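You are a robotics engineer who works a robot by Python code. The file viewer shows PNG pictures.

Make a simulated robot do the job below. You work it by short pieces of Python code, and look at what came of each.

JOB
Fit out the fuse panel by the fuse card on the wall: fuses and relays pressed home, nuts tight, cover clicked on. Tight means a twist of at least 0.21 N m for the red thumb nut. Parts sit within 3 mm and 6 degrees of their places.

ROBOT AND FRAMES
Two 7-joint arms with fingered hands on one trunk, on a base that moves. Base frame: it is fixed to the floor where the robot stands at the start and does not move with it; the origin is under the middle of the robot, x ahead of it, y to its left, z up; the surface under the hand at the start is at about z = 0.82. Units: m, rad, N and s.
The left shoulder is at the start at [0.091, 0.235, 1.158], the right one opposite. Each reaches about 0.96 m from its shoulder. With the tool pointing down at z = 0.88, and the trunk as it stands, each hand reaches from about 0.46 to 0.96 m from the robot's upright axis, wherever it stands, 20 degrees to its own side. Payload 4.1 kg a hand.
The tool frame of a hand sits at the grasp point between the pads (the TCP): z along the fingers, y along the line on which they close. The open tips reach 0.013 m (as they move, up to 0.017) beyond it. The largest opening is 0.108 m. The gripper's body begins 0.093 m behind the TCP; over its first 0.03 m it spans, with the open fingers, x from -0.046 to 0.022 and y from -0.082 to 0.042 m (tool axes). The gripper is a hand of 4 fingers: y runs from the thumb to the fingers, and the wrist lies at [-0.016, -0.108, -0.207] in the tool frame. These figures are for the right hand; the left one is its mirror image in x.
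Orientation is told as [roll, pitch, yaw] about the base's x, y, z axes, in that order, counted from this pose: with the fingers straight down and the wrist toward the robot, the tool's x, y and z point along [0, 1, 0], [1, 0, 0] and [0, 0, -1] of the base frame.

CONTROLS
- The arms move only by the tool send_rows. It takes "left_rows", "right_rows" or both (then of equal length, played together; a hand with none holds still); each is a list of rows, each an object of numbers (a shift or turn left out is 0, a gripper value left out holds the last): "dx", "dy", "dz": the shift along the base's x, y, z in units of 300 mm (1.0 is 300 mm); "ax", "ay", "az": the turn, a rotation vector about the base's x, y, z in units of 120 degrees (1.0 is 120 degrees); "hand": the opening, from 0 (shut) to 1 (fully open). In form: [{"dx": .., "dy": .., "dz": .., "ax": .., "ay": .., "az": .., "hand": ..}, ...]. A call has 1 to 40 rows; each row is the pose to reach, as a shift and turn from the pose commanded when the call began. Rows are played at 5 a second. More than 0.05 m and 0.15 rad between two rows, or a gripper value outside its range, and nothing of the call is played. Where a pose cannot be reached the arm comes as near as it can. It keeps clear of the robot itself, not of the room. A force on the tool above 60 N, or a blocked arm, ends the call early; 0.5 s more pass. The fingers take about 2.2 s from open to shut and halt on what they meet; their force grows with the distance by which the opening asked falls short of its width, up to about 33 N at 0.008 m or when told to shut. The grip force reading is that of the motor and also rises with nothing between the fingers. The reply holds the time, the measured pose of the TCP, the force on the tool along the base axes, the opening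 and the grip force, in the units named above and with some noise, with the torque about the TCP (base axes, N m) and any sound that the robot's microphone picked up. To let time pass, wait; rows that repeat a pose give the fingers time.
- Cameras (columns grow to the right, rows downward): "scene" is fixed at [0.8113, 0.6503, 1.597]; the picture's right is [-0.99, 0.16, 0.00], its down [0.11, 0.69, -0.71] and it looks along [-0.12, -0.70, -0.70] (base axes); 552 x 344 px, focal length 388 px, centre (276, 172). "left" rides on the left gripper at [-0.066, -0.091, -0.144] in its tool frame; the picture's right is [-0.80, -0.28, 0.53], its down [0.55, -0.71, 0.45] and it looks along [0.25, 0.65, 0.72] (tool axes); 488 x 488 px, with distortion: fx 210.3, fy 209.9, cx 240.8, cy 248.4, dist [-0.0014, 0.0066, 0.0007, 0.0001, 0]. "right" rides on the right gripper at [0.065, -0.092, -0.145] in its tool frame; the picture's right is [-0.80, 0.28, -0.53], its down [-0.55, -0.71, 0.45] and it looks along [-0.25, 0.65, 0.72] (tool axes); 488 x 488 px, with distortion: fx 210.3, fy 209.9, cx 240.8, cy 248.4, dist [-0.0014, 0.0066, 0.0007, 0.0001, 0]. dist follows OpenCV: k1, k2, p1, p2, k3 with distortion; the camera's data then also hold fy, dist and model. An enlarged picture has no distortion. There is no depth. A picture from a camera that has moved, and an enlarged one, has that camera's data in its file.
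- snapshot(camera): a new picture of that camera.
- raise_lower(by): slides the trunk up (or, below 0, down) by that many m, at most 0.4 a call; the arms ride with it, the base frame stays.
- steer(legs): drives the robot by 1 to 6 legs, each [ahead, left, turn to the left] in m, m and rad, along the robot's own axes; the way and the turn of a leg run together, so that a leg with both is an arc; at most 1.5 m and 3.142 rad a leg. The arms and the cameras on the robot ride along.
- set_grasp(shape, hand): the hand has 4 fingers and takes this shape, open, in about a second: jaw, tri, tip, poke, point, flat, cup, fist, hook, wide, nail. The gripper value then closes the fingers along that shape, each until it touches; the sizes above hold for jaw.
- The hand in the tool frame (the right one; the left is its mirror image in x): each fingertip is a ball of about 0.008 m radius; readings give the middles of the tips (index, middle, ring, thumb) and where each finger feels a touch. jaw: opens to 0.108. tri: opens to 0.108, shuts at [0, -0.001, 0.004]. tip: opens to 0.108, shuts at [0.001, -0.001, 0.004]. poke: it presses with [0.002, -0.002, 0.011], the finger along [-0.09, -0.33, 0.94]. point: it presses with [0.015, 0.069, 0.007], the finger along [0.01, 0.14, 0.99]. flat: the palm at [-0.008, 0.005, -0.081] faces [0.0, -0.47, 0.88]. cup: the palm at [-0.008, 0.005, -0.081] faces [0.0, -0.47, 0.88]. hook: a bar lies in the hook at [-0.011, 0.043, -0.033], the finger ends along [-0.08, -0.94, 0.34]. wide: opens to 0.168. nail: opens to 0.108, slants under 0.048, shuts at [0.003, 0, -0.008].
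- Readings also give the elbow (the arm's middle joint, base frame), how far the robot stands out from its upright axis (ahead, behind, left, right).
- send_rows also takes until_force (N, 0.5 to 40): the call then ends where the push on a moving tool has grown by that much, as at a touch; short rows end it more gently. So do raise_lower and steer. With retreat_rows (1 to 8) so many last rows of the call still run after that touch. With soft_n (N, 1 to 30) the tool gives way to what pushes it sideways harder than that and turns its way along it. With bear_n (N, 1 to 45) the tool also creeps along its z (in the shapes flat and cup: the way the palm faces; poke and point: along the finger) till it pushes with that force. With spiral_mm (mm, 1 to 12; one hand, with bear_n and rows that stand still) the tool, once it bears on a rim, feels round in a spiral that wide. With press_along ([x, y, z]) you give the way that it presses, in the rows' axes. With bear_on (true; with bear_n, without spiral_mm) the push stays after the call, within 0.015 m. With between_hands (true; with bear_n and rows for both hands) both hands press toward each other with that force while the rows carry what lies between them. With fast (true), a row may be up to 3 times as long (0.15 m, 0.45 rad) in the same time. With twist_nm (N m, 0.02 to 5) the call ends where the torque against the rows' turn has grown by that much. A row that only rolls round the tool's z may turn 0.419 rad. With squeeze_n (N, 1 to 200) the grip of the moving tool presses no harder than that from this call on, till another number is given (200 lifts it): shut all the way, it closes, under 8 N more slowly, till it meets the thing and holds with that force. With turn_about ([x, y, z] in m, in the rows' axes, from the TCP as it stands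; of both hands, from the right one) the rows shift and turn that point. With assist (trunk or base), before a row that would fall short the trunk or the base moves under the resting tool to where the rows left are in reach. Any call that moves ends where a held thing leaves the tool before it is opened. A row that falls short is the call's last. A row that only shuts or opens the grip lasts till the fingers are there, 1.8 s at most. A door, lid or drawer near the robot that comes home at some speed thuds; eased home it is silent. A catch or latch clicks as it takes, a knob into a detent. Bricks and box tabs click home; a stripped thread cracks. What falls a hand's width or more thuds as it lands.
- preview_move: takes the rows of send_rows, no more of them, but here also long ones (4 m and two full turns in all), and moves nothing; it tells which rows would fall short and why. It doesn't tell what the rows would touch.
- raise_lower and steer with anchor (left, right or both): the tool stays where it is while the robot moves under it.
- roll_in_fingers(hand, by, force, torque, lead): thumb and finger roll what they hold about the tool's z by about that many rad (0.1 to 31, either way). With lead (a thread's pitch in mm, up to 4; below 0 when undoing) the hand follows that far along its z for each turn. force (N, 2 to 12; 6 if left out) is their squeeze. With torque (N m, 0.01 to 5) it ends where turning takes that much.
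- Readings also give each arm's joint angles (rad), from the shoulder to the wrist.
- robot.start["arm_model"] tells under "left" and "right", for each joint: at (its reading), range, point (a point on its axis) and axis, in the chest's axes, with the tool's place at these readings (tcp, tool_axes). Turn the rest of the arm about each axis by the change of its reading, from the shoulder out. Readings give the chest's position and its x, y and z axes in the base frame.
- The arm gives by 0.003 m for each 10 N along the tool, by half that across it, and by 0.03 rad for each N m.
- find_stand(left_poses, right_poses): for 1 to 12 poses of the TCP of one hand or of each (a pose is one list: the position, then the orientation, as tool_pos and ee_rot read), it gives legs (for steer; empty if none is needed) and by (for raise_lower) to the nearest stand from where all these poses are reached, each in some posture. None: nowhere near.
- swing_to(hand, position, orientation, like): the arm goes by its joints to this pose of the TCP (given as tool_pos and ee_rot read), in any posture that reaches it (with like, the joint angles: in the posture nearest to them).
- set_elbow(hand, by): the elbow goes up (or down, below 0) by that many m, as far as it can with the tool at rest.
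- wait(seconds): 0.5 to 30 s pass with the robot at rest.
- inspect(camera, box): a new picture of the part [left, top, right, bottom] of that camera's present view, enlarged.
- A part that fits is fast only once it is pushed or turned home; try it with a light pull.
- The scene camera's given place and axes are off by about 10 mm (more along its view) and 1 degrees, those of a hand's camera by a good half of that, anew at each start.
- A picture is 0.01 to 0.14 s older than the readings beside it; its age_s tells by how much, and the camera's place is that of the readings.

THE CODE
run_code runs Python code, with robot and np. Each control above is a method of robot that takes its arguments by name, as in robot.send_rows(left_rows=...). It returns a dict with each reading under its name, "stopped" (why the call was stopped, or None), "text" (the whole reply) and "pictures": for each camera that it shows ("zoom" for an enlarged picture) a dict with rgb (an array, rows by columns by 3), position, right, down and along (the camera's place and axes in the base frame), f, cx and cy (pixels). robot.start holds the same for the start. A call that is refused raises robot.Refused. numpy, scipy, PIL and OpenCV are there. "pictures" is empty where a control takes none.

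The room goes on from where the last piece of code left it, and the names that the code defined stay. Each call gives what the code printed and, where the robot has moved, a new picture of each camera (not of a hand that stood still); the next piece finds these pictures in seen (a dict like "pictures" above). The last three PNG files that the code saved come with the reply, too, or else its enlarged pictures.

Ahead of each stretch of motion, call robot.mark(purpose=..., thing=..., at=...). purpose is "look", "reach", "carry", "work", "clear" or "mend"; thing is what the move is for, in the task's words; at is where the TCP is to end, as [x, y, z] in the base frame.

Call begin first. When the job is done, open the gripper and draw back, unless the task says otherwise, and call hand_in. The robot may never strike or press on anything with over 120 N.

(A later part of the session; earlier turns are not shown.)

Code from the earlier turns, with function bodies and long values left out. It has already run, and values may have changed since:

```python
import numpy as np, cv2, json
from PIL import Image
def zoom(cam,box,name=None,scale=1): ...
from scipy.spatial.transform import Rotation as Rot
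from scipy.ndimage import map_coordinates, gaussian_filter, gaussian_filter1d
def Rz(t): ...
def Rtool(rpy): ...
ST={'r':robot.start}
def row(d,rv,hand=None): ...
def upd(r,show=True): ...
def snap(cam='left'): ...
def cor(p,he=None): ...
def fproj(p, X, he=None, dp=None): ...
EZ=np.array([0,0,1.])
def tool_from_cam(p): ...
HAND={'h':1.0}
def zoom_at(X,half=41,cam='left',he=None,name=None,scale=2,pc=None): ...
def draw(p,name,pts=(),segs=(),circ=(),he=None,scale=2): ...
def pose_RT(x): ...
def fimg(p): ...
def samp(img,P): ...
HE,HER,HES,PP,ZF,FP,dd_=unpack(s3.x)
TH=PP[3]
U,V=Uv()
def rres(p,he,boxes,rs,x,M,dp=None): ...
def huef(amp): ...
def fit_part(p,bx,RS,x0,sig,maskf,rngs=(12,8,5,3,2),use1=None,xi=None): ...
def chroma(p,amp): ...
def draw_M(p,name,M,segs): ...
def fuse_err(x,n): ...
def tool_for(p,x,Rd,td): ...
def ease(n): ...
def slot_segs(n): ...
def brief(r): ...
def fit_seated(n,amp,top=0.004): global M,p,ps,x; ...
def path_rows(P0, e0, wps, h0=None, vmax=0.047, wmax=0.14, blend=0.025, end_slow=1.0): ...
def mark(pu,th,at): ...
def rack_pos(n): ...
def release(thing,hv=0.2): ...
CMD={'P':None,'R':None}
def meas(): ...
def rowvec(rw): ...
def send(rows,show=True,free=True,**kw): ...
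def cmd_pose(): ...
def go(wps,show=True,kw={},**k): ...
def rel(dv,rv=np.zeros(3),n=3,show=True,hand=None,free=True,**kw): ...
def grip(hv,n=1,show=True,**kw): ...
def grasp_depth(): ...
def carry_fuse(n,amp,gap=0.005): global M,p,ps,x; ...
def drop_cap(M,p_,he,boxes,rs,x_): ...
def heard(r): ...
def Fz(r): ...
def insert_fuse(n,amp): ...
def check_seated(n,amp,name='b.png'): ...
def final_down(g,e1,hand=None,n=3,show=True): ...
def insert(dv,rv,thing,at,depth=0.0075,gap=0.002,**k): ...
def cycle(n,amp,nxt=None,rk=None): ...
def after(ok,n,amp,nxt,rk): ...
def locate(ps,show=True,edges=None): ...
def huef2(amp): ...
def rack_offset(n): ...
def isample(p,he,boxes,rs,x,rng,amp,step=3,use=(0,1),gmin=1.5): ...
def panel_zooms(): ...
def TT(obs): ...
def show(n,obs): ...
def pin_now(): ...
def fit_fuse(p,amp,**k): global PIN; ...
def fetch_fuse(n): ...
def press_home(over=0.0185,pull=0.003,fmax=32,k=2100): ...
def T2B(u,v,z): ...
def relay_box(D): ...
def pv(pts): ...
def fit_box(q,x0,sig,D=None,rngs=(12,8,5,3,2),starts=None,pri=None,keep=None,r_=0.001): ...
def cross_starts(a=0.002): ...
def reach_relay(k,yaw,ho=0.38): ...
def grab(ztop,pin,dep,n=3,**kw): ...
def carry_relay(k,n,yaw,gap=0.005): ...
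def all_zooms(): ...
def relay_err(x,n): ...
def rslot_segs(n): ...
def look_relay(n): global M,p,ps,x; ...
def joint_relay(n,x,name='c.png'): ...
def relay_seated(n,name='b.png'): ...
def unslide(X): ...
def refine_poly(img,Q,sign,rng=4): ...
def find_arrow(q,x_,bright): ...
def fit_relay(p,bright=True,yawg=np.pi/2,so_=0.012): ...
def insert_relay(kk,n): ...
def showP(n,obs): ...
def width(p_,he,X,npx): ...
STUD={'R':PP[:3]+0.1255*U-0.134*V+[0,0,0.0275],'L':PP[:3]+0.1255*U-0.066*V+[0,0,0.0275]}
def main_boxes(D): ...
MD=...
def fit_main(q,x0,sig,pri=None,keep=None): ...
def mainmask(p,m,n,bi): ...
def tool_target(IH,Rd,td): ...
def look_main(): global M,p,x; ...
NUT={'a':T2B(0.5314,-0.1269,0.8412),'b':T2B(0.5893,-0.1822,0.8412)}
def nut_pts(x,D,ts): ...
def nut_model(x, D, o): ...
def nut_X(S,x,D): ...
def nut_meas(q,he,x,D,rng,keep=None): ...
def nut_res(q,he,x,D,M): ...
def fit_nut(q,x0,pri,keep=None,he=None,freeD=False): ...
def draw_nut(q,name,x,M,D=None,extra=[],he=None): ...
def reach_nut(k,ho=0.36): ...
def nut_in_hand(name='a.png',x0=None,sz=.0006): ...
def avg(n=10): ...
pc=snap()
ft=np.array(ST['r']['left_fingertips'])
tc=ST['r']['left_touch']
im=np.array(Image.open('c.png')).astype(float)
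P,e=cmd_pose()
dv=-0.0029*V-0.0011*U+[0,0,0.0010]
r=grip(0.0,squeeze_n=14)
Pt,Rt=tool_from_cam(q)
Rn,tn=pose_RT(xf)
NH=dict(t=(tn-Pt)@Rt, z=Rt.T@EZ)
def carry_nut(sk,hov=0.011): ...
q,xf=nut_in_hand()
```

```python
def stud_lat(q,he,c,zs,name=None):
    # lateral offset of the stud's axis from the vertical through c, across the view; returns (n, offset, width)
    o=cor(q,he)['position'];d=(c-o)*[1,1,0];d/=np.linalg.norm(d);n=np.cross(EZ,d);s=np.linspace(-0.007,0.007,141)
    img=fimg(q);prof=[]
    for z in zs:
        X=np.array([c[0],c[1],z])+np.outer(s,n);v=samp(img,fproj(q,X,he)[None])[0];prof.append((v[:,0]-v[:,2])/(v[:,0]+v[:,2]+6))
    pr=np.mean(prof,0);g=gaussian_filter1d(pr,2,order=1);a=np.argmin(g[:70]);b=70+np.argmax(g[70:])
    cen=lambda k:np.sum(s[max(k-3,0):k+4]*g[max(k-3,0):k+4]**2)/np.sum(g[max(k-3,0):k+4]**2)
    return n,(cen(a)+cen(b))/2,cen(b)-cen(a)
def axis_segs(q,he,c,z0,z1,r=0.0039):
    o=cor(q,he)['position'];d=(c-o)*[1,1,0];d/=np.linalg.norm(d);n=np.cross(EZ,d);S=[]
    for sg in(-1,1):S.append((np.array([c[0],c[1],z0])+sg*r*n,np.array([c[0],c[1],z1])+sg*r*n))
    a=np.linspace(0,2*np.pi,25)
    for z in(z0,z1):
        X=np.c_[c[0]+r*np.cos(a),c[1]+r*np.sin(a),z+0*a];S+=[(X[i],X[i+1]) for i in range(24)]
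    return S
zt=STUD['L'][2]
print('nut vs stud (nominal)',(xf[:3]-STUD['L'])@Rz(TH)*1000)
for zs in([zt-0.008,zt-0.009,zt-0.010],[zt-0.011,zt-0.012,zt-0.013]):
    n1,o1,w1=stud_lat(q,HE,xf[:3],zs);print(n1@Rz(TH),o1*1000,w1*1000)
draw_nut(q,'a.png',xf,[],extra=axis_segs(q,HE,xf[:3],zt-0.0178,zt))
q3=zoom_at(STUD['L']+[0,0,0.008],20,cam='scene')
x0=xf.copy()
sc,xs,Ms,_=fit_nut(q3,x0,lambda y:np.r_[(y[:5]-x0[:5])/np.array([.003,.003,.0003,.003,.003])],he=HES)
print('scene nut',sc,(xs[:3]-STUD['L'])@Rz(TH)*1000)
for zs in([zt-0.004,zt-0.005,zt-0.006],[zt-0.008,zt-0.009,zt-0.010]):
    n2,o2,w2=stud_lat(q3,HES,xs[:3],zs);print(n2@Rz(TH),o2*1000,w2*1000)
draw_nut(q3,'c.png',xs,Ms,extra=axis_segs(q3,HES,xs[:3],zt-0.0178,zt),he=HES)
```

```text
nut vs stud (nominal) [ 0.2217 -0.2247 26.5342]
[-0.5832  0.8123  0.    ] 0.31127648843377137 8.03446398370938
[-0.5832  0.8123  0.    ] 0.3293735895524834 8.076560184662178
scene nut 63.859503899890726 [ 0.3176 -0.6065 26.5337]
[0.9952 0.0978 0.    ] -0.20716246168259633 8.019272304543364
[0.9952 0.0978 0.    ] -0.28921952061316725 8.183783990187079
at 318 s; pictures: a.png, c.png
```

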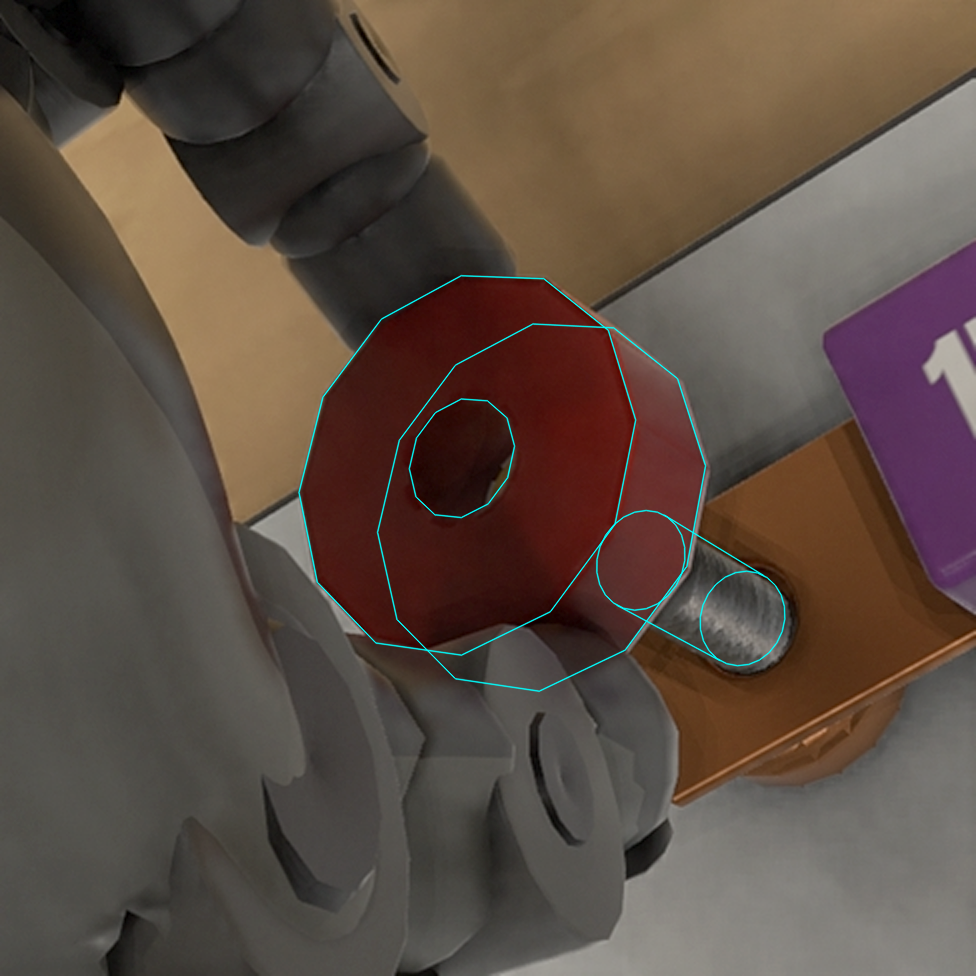

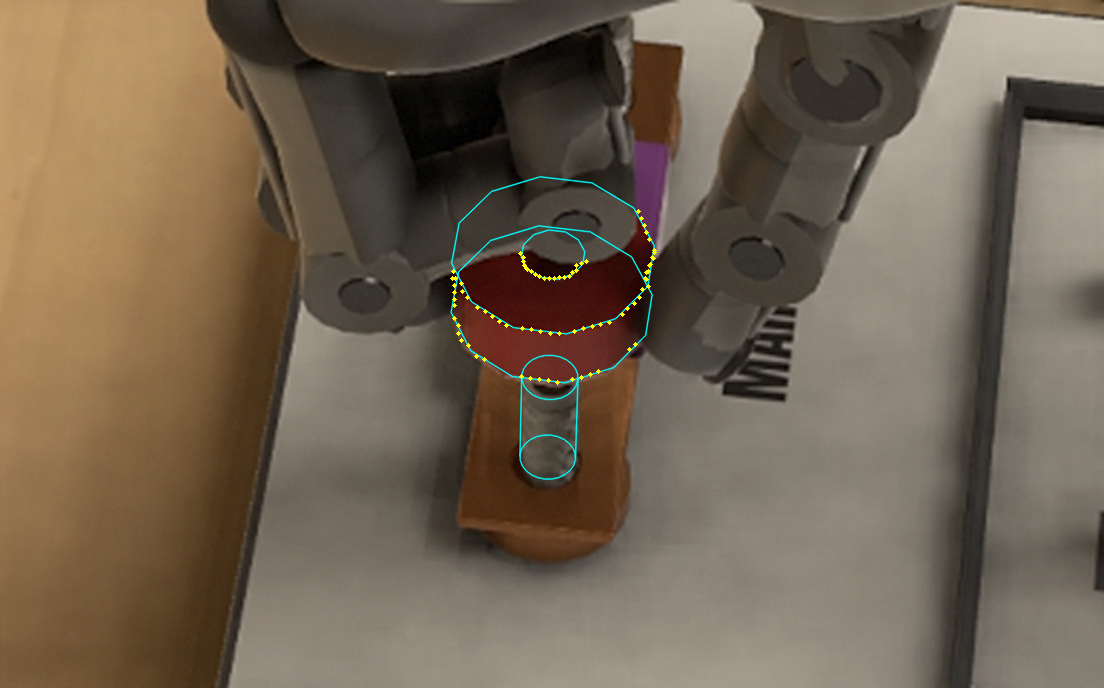

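```python
def lower_nut(lat,gap,more=0.009,f=3):
    zs=[gap*0.3,gap*0.62,gap*0.82]+list(np.arange(gap*0.82+0.0012,gap+more,0.001))
    rows=[row(np.array(lat)*min(1,(i+1)/2)+[0,0,-z],np.zeros(3)) for i,z in enumerate(zs)]
    z0=meas()[0][2];r=send(rows,free=False,until_force=f);print('  went down %.1f'%((z0-meas()[0][2])*1000),heard(r),r['left_fingertips'],r.get('left_touch'))
    return r
r=lower_nut(-0.00027*U+0.00025*V,0.0115)
q,xf=nut_in_hand()
print('nut vs stud (nominal)',(xf[:3]-STUD['L'])@Rz(TH)*1000)
q3=zoom_at(STUD['L']+[0,0,0.008],20,cam='scene',name='c.png')
```

```text
t 322.1 stop: None | pos [0.7172 0.0867 0.8867] rot [-0.001 -0.015 -0.271] F [-0.4, 0.5, -0.3] M [0.0, -0.03, -0.02] w 0.0211 g 6.8
  went down 17.9 [] [[0.0001, 0.0162, 0.0064], [0.0094, -0.0025, -0.063], [0.0283, -0.0046, -0.0709], [0.0016, -0.0218, 0.0034]] [[-0.0021, 0.0111, 0.0047], None, None, [-0.0012, -0.0158, 0.0027]]
  nut sc 102 top-centre in tool [-0.84 -2.5  -1.15] tilt(u,v) [ 0.014 -0.024  1.   ] vs pinch [ 0.22 -1.69  0.84]
nut vs stud (nominal) [-0.0739  0.3949  8.098 ]
at 322 s; pictures: scene, left, a.png, c.png
```

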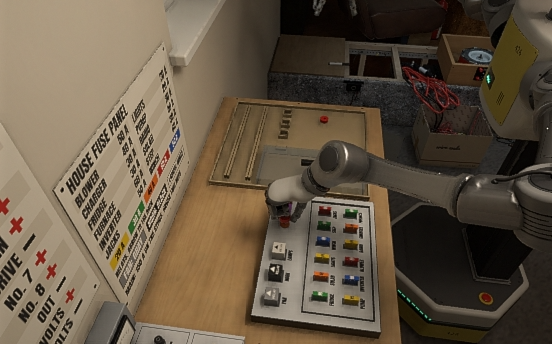

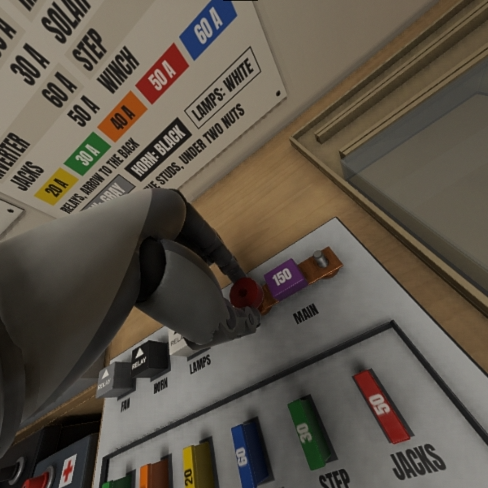

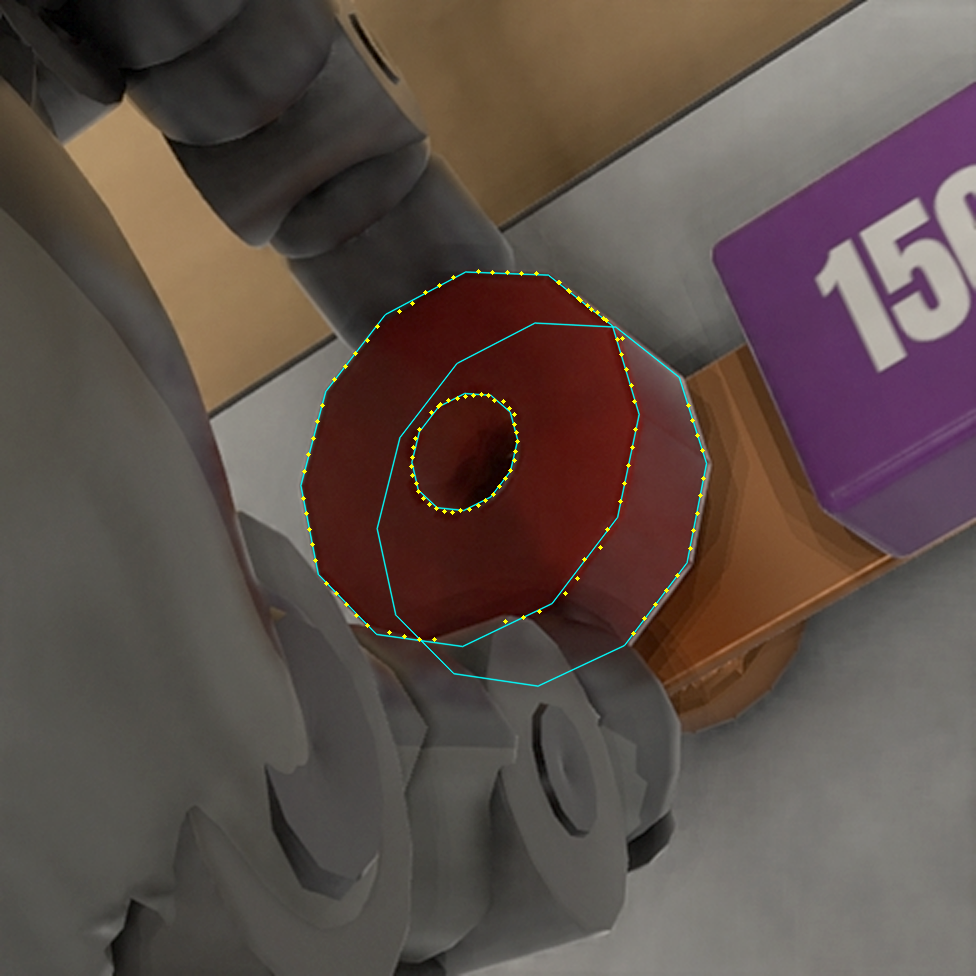

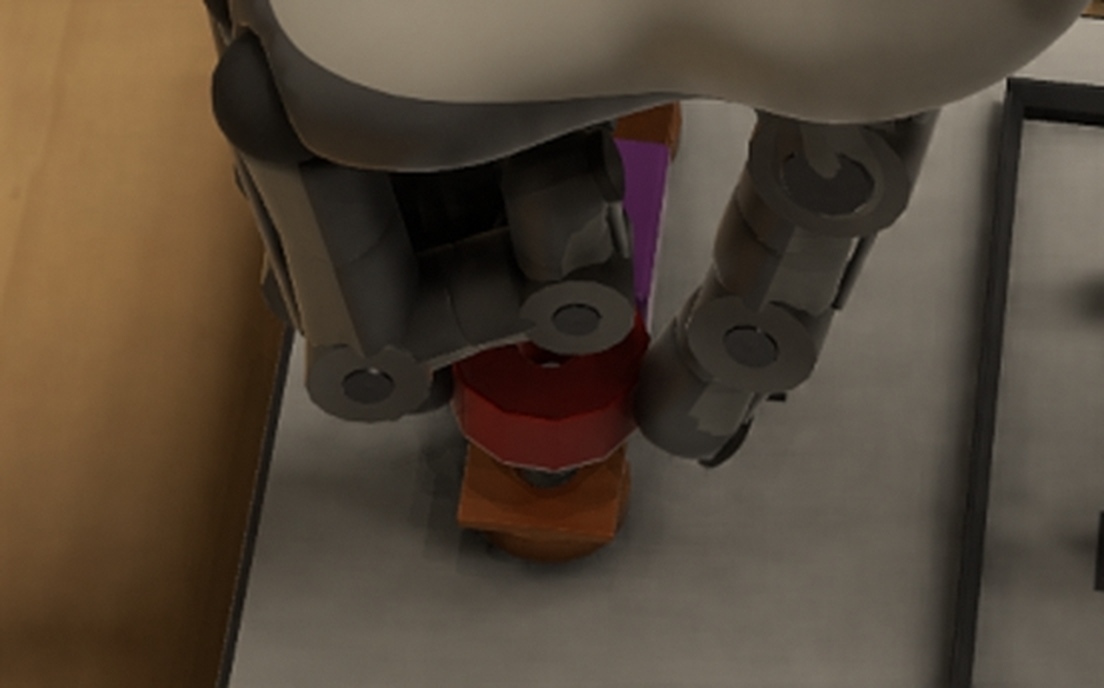

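```python
z0=meas()[0][2]
r=send([row([0,0,-0.001*i],np.zeros(3)) for i in range(1,13)],free=False,until_force=3);print('  went down %.1f'%((z0-meas()[0][2])*1000),heard(r),r['left_fingertips'],r.get('left_touch'))
q,xf=nut_in_hand()
print('nut vs stud (nominal)',(xf[:3]-STUD['L'])@Rz(TH)*1000)
q3=zoom_at(STUD['L']+[0,0,0.008],20,cam='scene',name='c.png')
```

```text
t 324.4 stop: stopped in row 9 (left hand): the force on the tool changed by as much as was asked; the commanded pose now lies on the row's line, as far along as the tool got | pos [0.7154 0.0866 0.8804] rot [ 0.001 -0.015 -0.271] F [0.4, 2.9, 0.6] M [-0.02, -0.04, 0.01] w 0.0222 g 8.6
  went down 6.5 [] [[-0.0021, 0.0161, 0.0041], [0.0094, -0.0025, -0.063], [0.0283, -0.0046, -0.0709], [0.0016, -0.0218, 0.0034]] [[-0.0025, 0.0106, 0.0035], None, None, [-0.001, -0.016, 0.0032]]
  nut sc 104 top-centre in tool [-1.07 -2.89 -1.93] tilt(u,v) [ 0.003 -0.015  1.   ] vs pinch [-0.11 -0.83  0.47]
nut vs stud (nominal) [-1.2262  0.4059  2.2174]
at 324 s; pictures: scene, left, a.png, c.png
```

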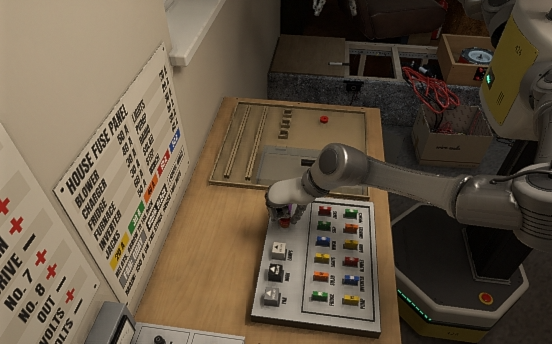

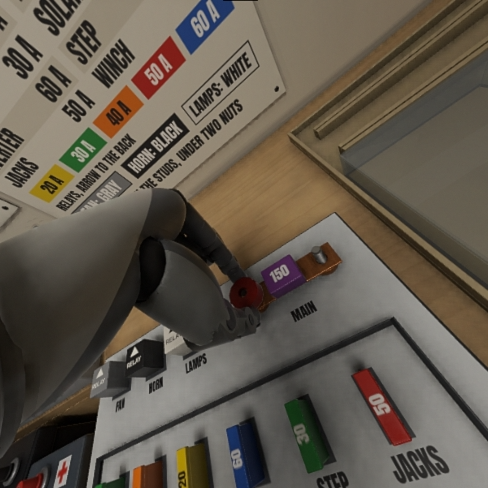

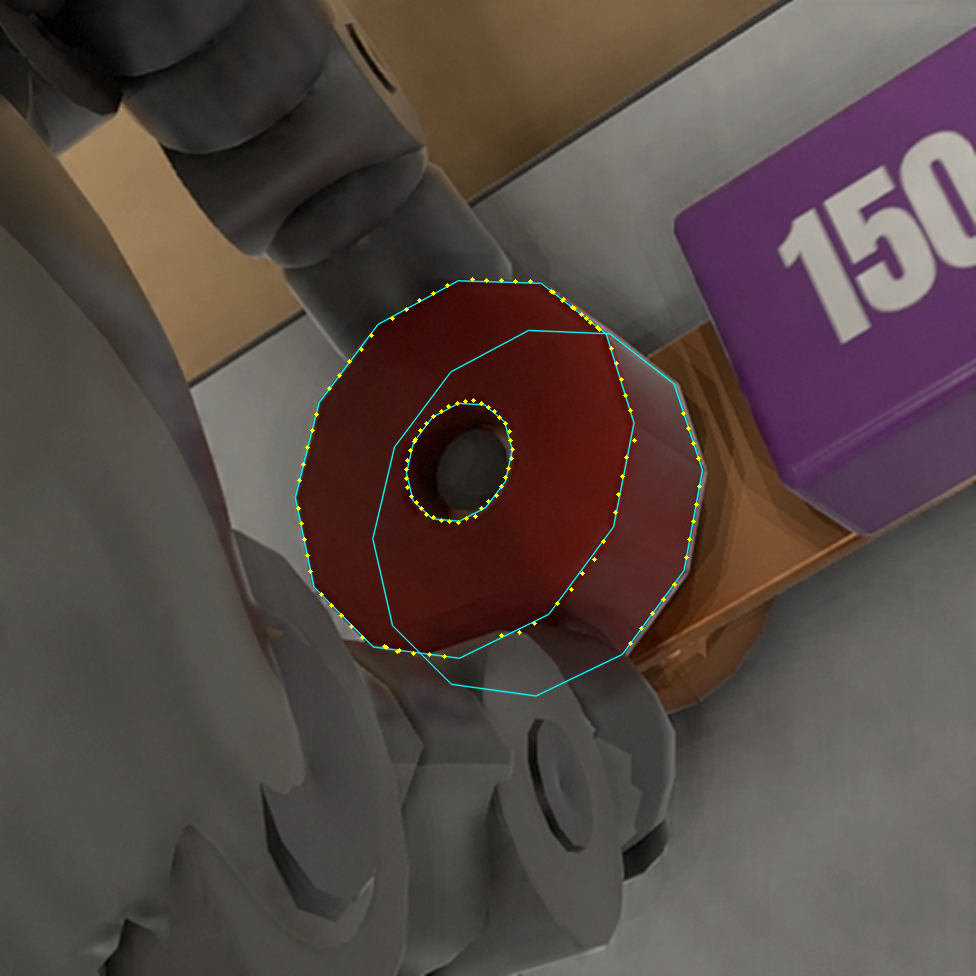

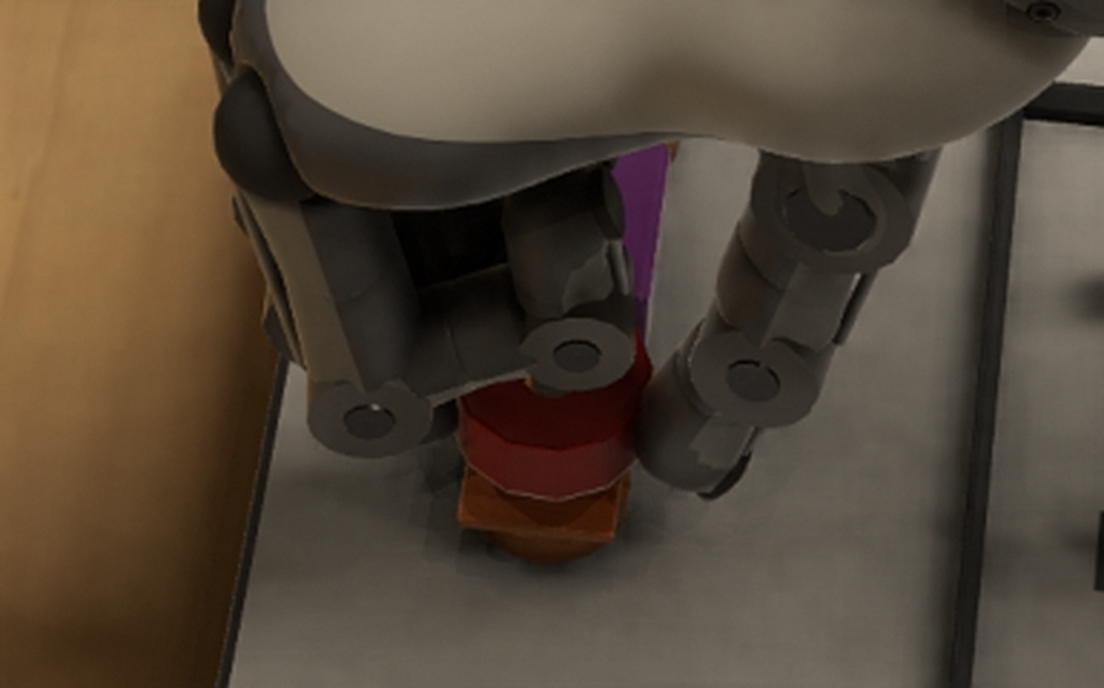

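```python
P,e=cmd_pose();mark('work','red thumb nut',P+[0,0,-0.004])
z0=meas()[0][2]
d=-0.0008*U+0.0003*V
r=send([row(d*s,np.zeros(3)) for s in(0.5,1,1,1)],free=False,bear_n=3);print('  went down %.1f'%((z0-meas()[0][2])*1000),heard(r),r['left_fingertips'],r.get('left_touch'))
print(r['text'][:600])
q,xf=nut_in_hand()
print('nut vs stud (nominal)',(xf[:3]-STUD['L'])@Rz(TH)*1000)
```

```text
t 325.7 stop: None | pos [0.7151 0.0869 0.8801] rot [ 0.001 -0.016 -0.271] F [2.1, 3.5, 2.2] M [-0.02, 0.01, -0.06] w 0.0224 g 13.8
  went down 0.3 [] [[0.0003, 0.0161, 0.0041], [0.0094, -0.0025, -0.063], [0.0283, -0.0046, -0.0709], [0.0007, -0.0215, 0.0025]] [[-0.0018, 0.0112, 0.0038], None, None, [-0.0015, -0.0159, 0.0036]]
t: 325.7
left_tool_pos: [0.7151, 0.0869, 0.8801]
left_ee_rot: [0.001, -0.016, -0.271]
left_ft_force: [2.1, 3.5, 2.2]
left_mean force: [2.24, 2.78, 1.89]
left_moment: [-0.02, 0.01, -0.06]
left_gripper_width: 0.0224
left_grip_force: 13.8
left_shape: tip
left_fingertips: [[0.0003, 0.0161, 0.0041], [0.0094, -0.0025, -0.063], [0.0283, -0.0046, -0.0709], [0.0007, -0.0215, 0.0025]]
left_touch: [[-0.0018, 0.0112, 0.0038], -, -, [-0.0015, -0.0159, 0.0036]]
left_joint angles: [1.168, 1.492, -1.482, 1.97, 0.892, -0.745, 1.131]
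left_elbow: [0.3673, 0.3598, 1.182]
right_tool_pos: [0.441, -0.5971, 1.0754]
r
  nut sc 102 top-centre in tool [-1.34 -2.46 -2.23] tilt(u,v) [ 0.007 -0.014  1.   ] vs pinch [ 0.15 -1.85  0.32]
nut vs stud (nominal) [-0.5243 -0.2914  2.139 ]
at 326 s; pictures: scene, a.png
```

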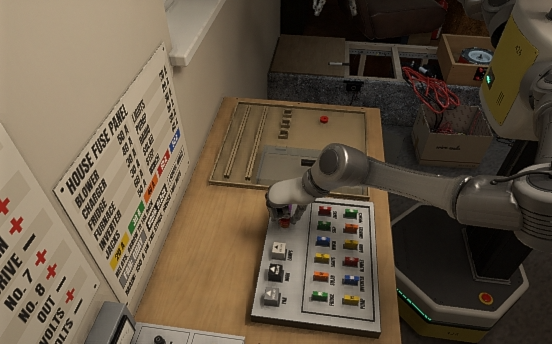

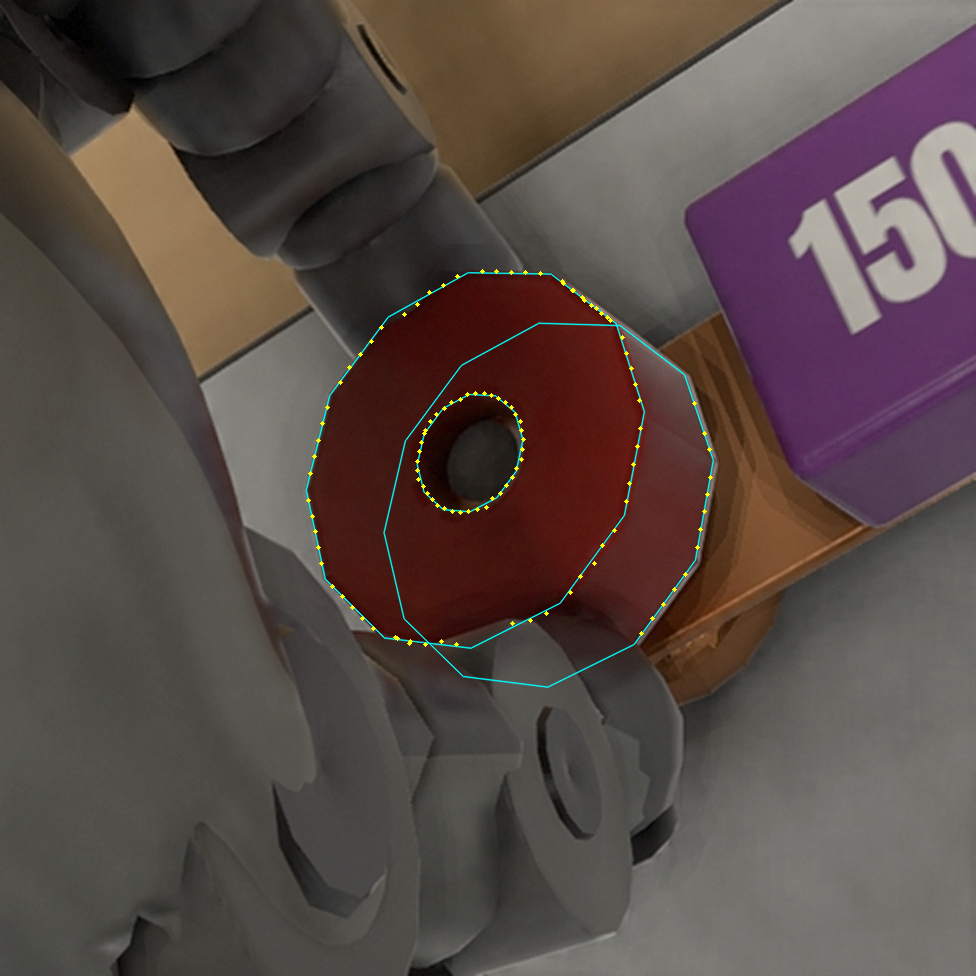

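```python
def roll(by,force=8,torque=0.28,lead=1.25):
    z0=meas()[0][2];r=robot.roll_in_fingers(hand='left',by=by,force=force,torque=torque,lead=lead);upd(r);CMD['P'],CMD['R']=meas();HAND['h']=r['left_gripper_width']/0.108
    print('  dz %.1f'%((meas()[0][2]-z0)*1000));print([l for l in r['text'].split('\n') if not l.startswith(('left_','right_','chest','trunk','stands','robot','t:','left joints'))],r['left_fingertips'],r.get('left_touch'))
    return r
def nut_on(sk,name='a.png',h=0.0):
    pc=snap();c=STUD[sk]+[0,0,h];q=zoom_at(c+[0,0,-0.005],41,pc=pc);x0=np.r_[c,0,0,0]
    sc,xf,Mf,D=fit_nut(q,x0,lambda y:(y[:5]-x0[:5])/np.array([.0008,.0008,.003,.02,.02]))
    draw_nut(q,name,xf,Mf,D);R,t=pose_RT(xf);Pt,Rt=tool_from_cam(pc)
    print('  nut sc %.0f'%sc,'in tool',np.round((t-Pt)@Rt*1000,2),'tilt',np.round(R[:,2]@Rz(TH),3)[:2],'vs stud',np.round((t-STUD[sk])@Rz(TH)*1000,2),'ang %.1f'%np.degrees((xf[5]-TH+np.pi/12)%(np.pi/6)))
    return q,xf
r=roll(6.28)
q,xf=nut_on('L',h=0.001)
q3=zoom_at(STUD['L']+[0,0,0.008],20,cam='scene',name='c.png')
```

```text
t 404.4 stop: None | pos [0.7135 0.0854 0.8848] rot [-0.007  0.021 -0.296] F [-1.0, -0.5, 0.3] M [0.02, -0.01, -0.02] w 0.1057 g 0.1
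  dz 5.6
['fingers rolled: 3.142', 'strokes: 4'] [[-0.0001, 0.0615, 0.0031], [0.0093, -0.0048, -0.0507], [0.0272, -0.0085, -0.061], [0.0071, -0.0616, 0.0026]] None
  nut sc 107 in tool [ 1.05 -1.28  4.75] tilt [-0.01  -0.009] vs stud [-0.59  0.47  1.64] ang 20.2
at 404 s; pictures: scene, left, a.png, c.png
```

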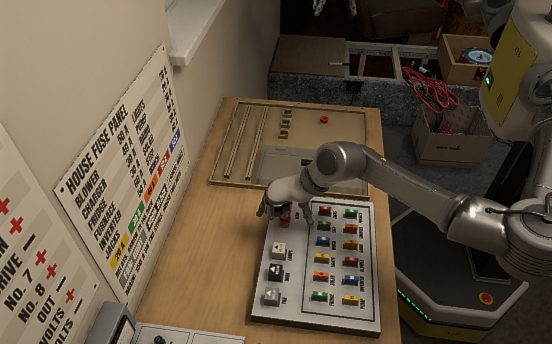

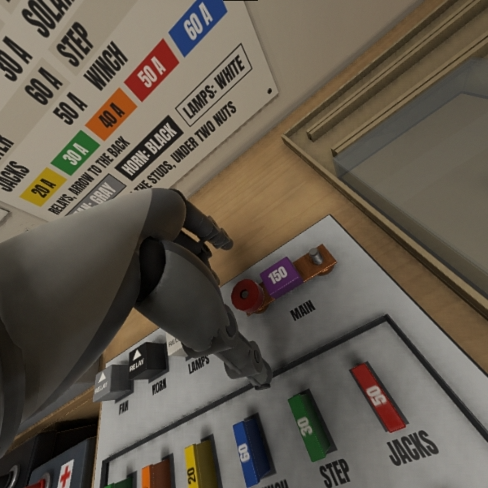

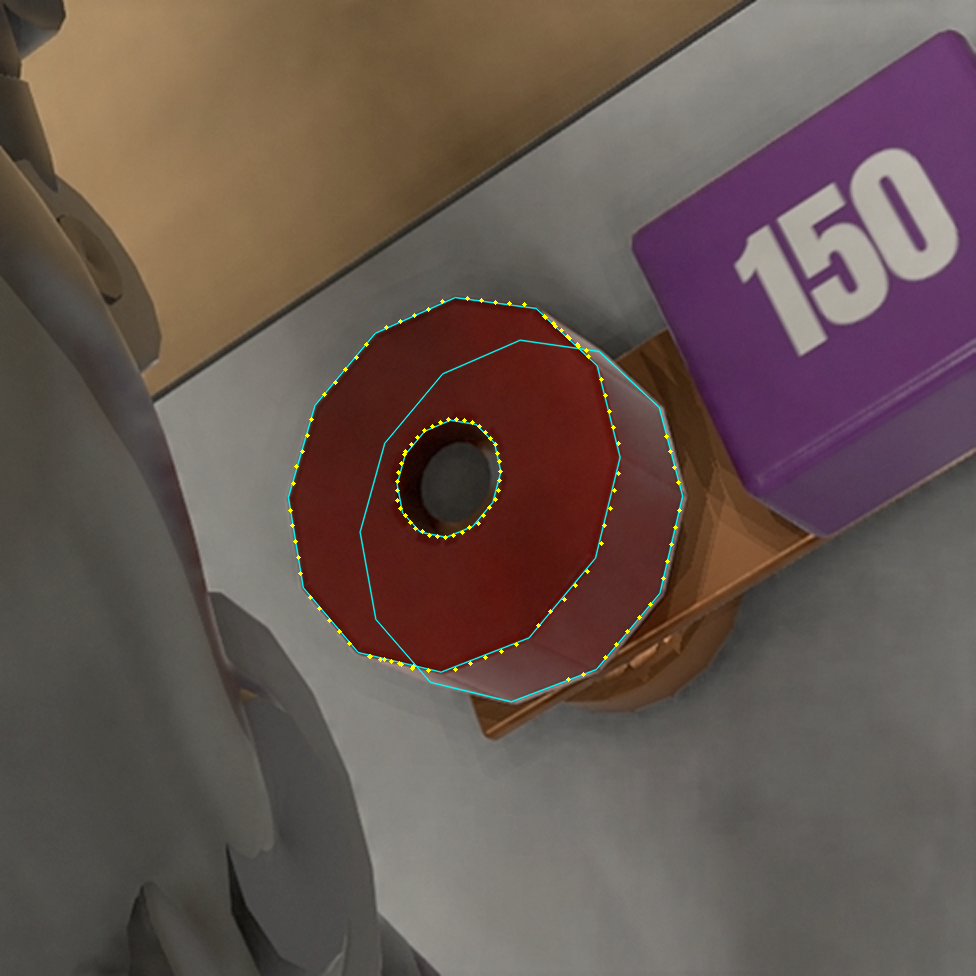

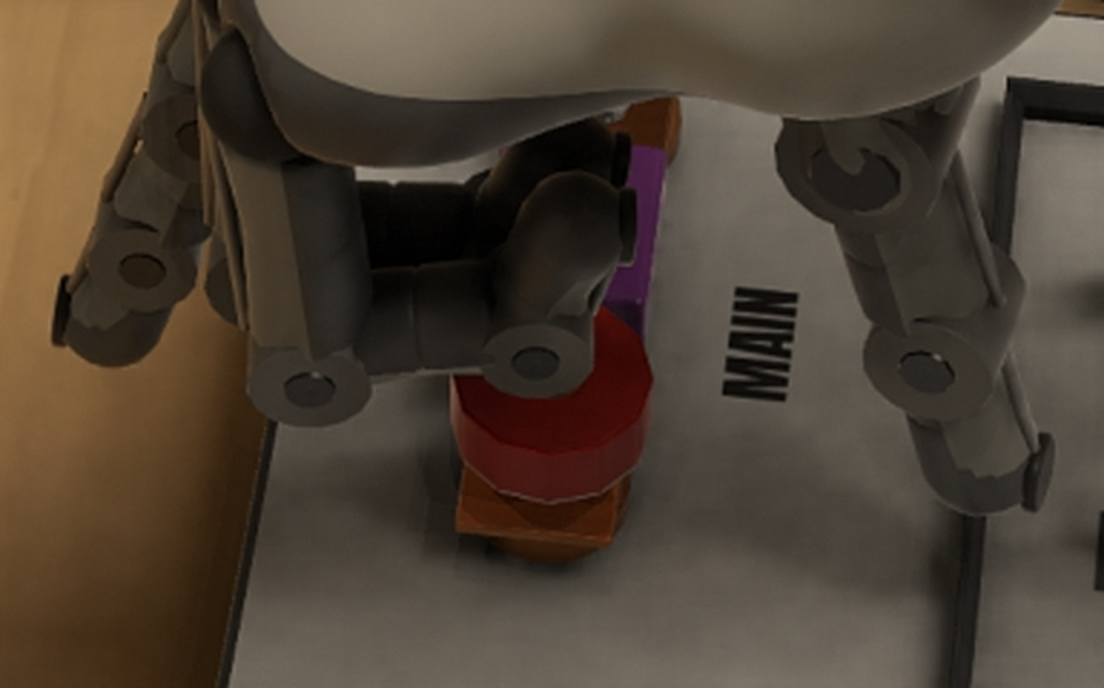

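```python
print(r['text']);print({k:v for k,v in r.items() if k not in('text','pictures') and not k.startswith(('left_','right_'))})
zoom('scene',[230,180,400,286],'b.png',2)
zoom('left',[80,250,330,488],'c.png',2)
```

```text
t: 404.4
left_tool_pos: [0.7135, 0.0854, 0.8848]
left_ee_rot: [-0.007, 0.021, -0.296]
left_ft_force: [-1.0, -0.5, 0.3]
left_mean force: [0.11, -0.06, 0.37]
left_moment: [0.02, -0.01, -0.02]
left_gripper_width: 0.1057
left_grip_force: 0.1
left_shape: tip
left_fingertips: [[-0.0001, 0.0615, 0.0031], [0.0093, -0.0048, -0.0507], [0.0272, -0.0085, -0.061], [0.0071, -0.0616, 0.0026]]
left_joint angles: [0.792, 1.393, -0.894, 1.951, 1.007, -0.997, 0.873]
left_elbow: [0.3632, 0.3659, 1.1109]
right_tool_pos: [0.4409, -0.5975, 1.0754]
right_ee_rot: [-0.001, 0.002, -0.277]
right_ft_force: [-1.1, -0.8, -0.4]
right_mean force: [0.2, 0.11, 0.15]
right_moment: [0.0, -0.01, 0.0]
right_gripper_width: 0.1076
right_grip_force: 0.1
right_shape: jaw
right_fingertips: [[0.0089, 0.0617, 0.0044], [-0.0105, 0.0622, 0.0039], [-0.0275, 0.0615, -0.0005], [-0.0075, -0.0605, 0.0012]]
right_joint angles: [1.004, 1.319, -0.408, 1.89, -1.862, 1.595, -2.45]
right_elbow: [0.0823, -0.7567, 1.1446]
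trunk travel left (down, up): [-0.635, 0.305]
robot x, y, heading: [-0.0326, -0.1345, -0.276]
stands out: [0.726, 0.289, 0.66, 0.648]
chest position: [-0.0272, -0.1356, 1.1268]
chest axes: [[0.9614, -0.2751, -0.0037], [0.2751, 0.9614, -0.0002], [0.0036, -0.0008, 1.0]]
fingers rolled: 3.142
strokes: 4
{'stopped': None, 't': 404.4, 'trunk travel left (down, up)': [-0.635, 0.305], 'robot x, y, heading': [-0.0326, -0.1345, -0.276], 'stands out': [0.726, 0.289, 0.66, 0.648], 'chest position': [-0.0272, -0.1356, 1.1268], 'chest axes': [[0.9614, -0.2751, -0.0037], [0.2751, 0.9614, -0.0002], [0.0036, -0.0008, 1.0]], 'fingers rolled': 3.142, 'strokes': 4}
at 404 s; pictures: b.png, c.png
```

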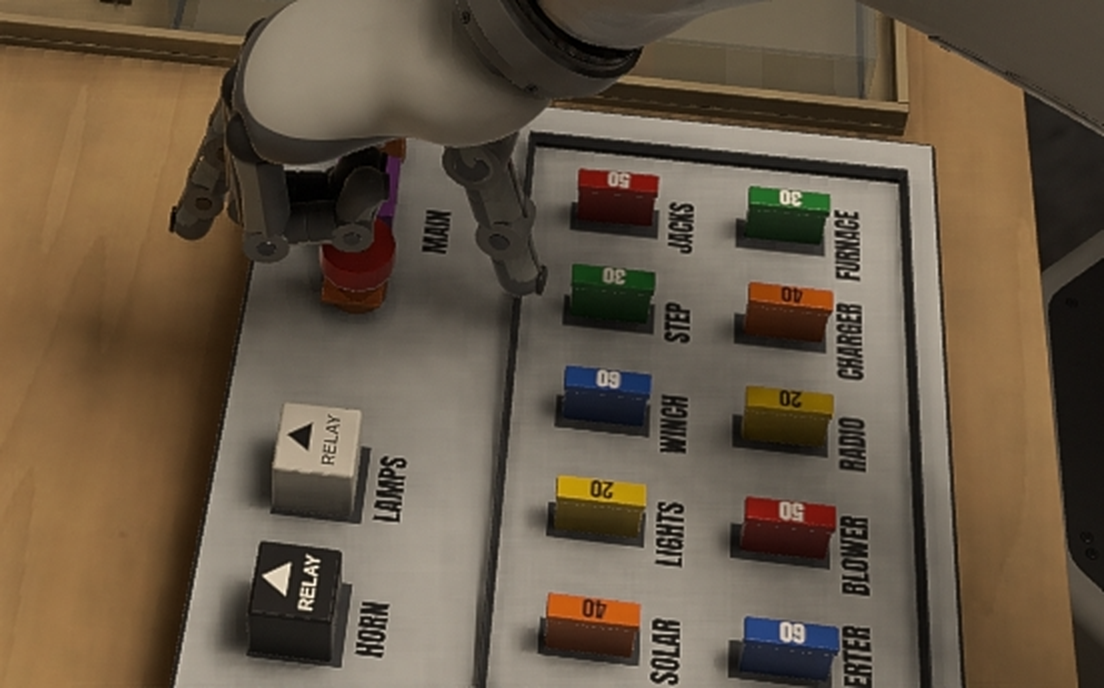

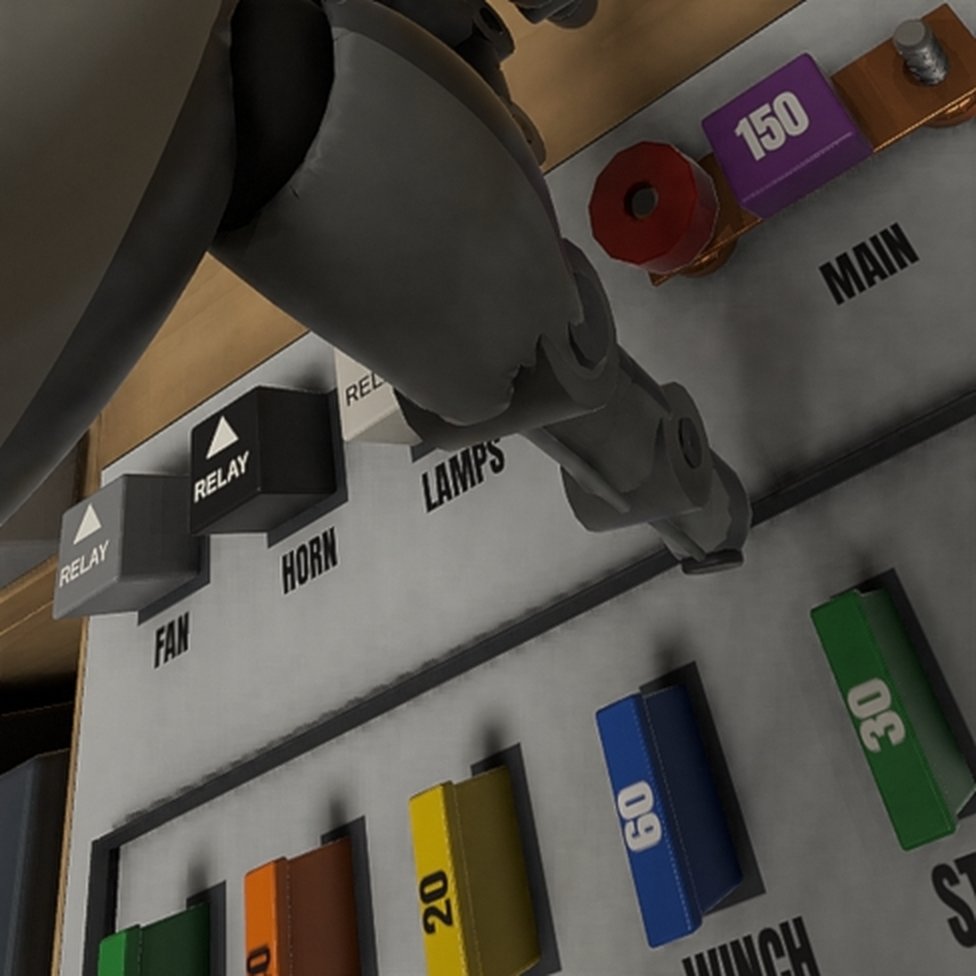

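```python
print(MD)
NT=np.array([0.0003,-0.0012,-0.0010])   # where the nut's top centre should be in the tool frame
AMP=np.radians(32)
def stroke_pose(c,ph):
    e=np.array([0,0,TH+ph]);return c-Rtool(e)@NT,e
NC=np.r_[0.5*(xf[:2]+STUD['L'][:2]),STUD['L'][2]+0.0014]
P1,e1=stroke_pose(NC,AMP);P,e=cmd_pose();mark('work','red thumb nut',P1)
rows=path_rows(P,e,[(np.r_[P1[:2],P[2]],e+(e1-e)*0.75,0.36),(P1,e1,0.31)],HAND['h'],blend=0.003,vmax=0.004,wmax=0.1)
print(len(rows));print(robot.preview_move(left_rows=rows)['text'])
P2,e2=stroke_pose(NC,-AMP)
t=[row(P1-P,Rot.from_matrix(Rtool(e1)@Rtool(e).T).as_rotvec()),row(P2-P,Rot.from_matrix(Rtool(e2)@Rtool(e).T).as_rotvec())]
print(robot.preview_move(left_rows=t)['text'])
```

```text
[0.0294 0.0237 0.0161 0.091  0.0218 0.0141]
10
every row is in reach
left fingertips at the last pose, as now bent (base frame): [[0.773, 0.103, 0.878], [0.708, 0.094, 0.931], [0.699, 0.11, 0.94], [0.654, 0.076, 0.878]]
every row is in reach
left fingertips at the last pose, as now bent (base frame): [[0.754, 0.04, 0.878], [0.717, 0.094, 0.931], [0.728, 0.109, 0.94], [0.678, 0.135, 0.878]]
at 404 s; pictures: scene
```

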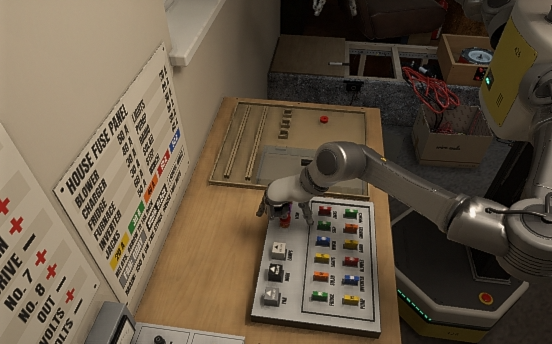

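```python
r=send(rows,until_force=8,squeeze_n=14);print(r['left_fingertips'],r.get('left_touch'),heard(r))
q,xf=nut_on('L',h=0.0014)
```

```text
t 406.9 stop: None | pos [0.714  0.0863 0.8795] rot [-0.003  0.002  0.28 ] F [0.1, 0.7, 0.2] M [-0.02, -0.01, -0.03] w 0.056 g 0.2
[[-0.0001, 0.0379, 0.0047], [0.0096, -0.0045, -0.0498], [0.0272, -0.0085, -0.061], [0.0017, -0.0296, 0.0029]] None []
  nut sc 113 in tool [ 0.11 -1.28 -0.98] tilt [-0.013 -0.011] vs stud [-2.35 -0.3   1.25] ang 19.8
at 407 s; pictures: scene, left, a.png
```

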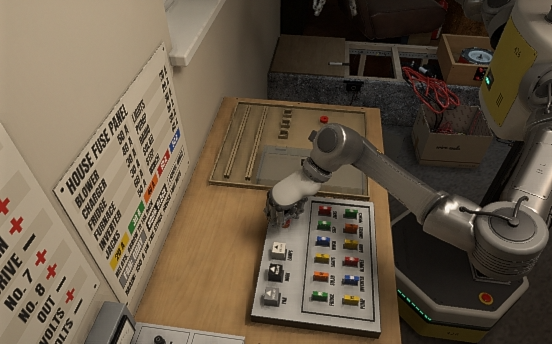

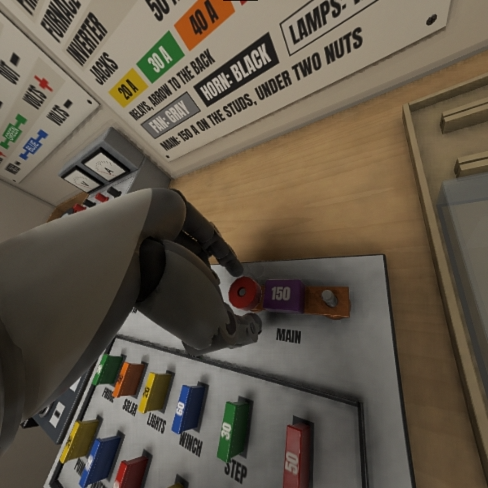

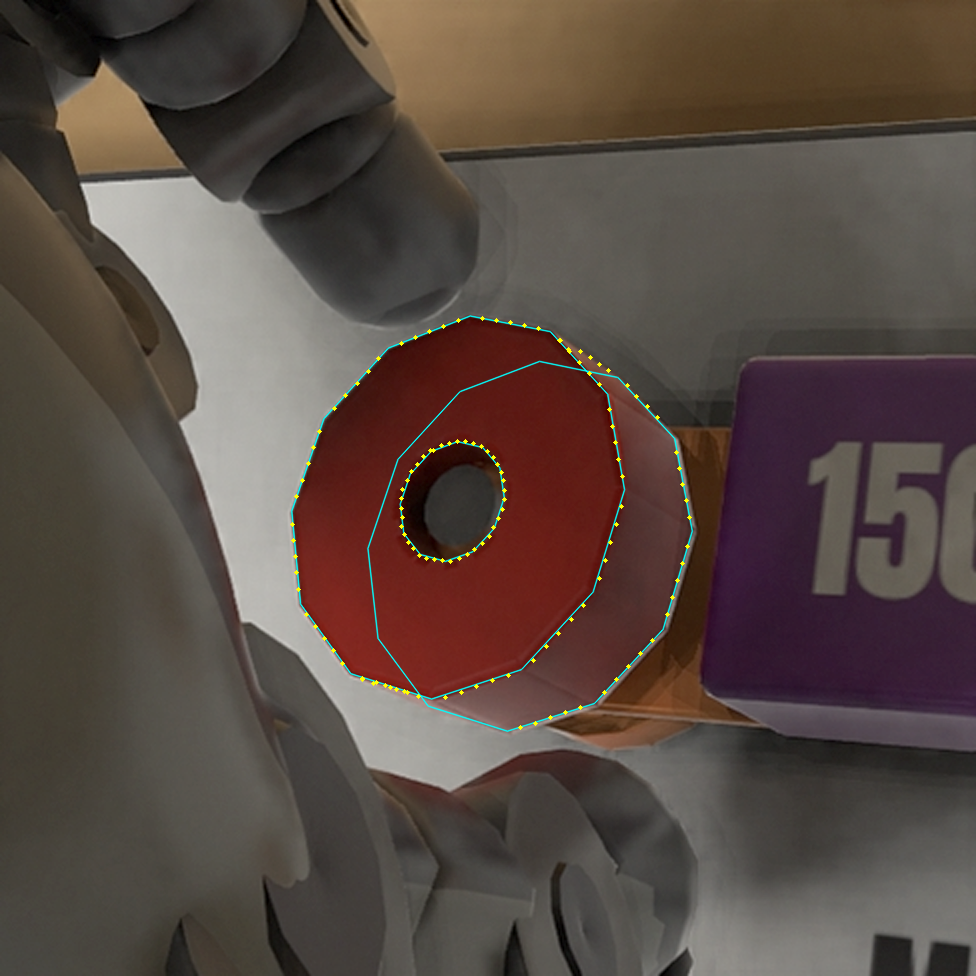

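```python
def turn_rows(piv,a0,a1,n,dz=0.0,hand=None,extra=np.zeros(3),prof=None):
    # turn about the vertical through TCP+piv from the commanded pose
    rows=[]
    for s in (prof if prof is not None else ease(n)):
        a=(a1-a0)*s;rows.append(row(piv-Rz(a)@piv+np.array([0,0,dz*s])+extra*s,np.array([0,0,a]),hand))
    return rows
print(ease(8),ease(5))
def prof(n):
    v=np.minimum(1,np.minimum((np.arange(n)+0.8)/1.6,(n-np.arange(n)-0.2)/1.6));return np.cumsum(v)/v.sum()
print(prof(9),np.diff(np.r_[0,prof(9)])*2*AMP)
def wind(tw=0.15,sq=14):
    ph=cmd_pose()[1][2]-TH;piv=CMD['R']@(NT*[1,1,0])
    rows=[dict(hand=0.0)]+turn_rows(piv,ph,-AMP,9,dz=-0.00125*(ph+AMP)/(2*np.pi),hand=0.0,prof=prof(9))
    r=send(rows,free=False,twist_nm=tw,squeeze_n=sq);print('   ',r.get('left_touch'),heard(r));return r
r=wind()
q,xf=nut_on('L',h=0.0014)
```

```text
[0.043  0.1562 0.3164 0.5    0.6836 0.8438 0.957  1.    ] [0.104 0.352 0.648 0.896 1.   ]
[0.0625 0.1875 0.3125 0.4375 0.5625 0.6875 0.8125 0.9375 1.    ] [0.0698 0.1396 0.1396 0.1396 0.1396 0.1396 0.1396 0.1396 0.0698]
t 410.6 stop: None | pos [0.7132 0.0851 0.8802] rot [ 0.003 -0.005 -0.829] F [-1.3, 0.1, 1.0] M [0.02, 0.01, 0.01] w 0.0214 g 6.3
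    [[0.0003, 0.0123, 0.0042], None, None, [-0.0002, -0.0148, 0.0034]] []
  nut sc 92 in tool [ 0.72 -1.28 -0.93] tilt [-0.004 -0.006] vs stud [0.11 0.18 1.03] ang 26.4
at 411 s; pictures: scene, left, a.png
```

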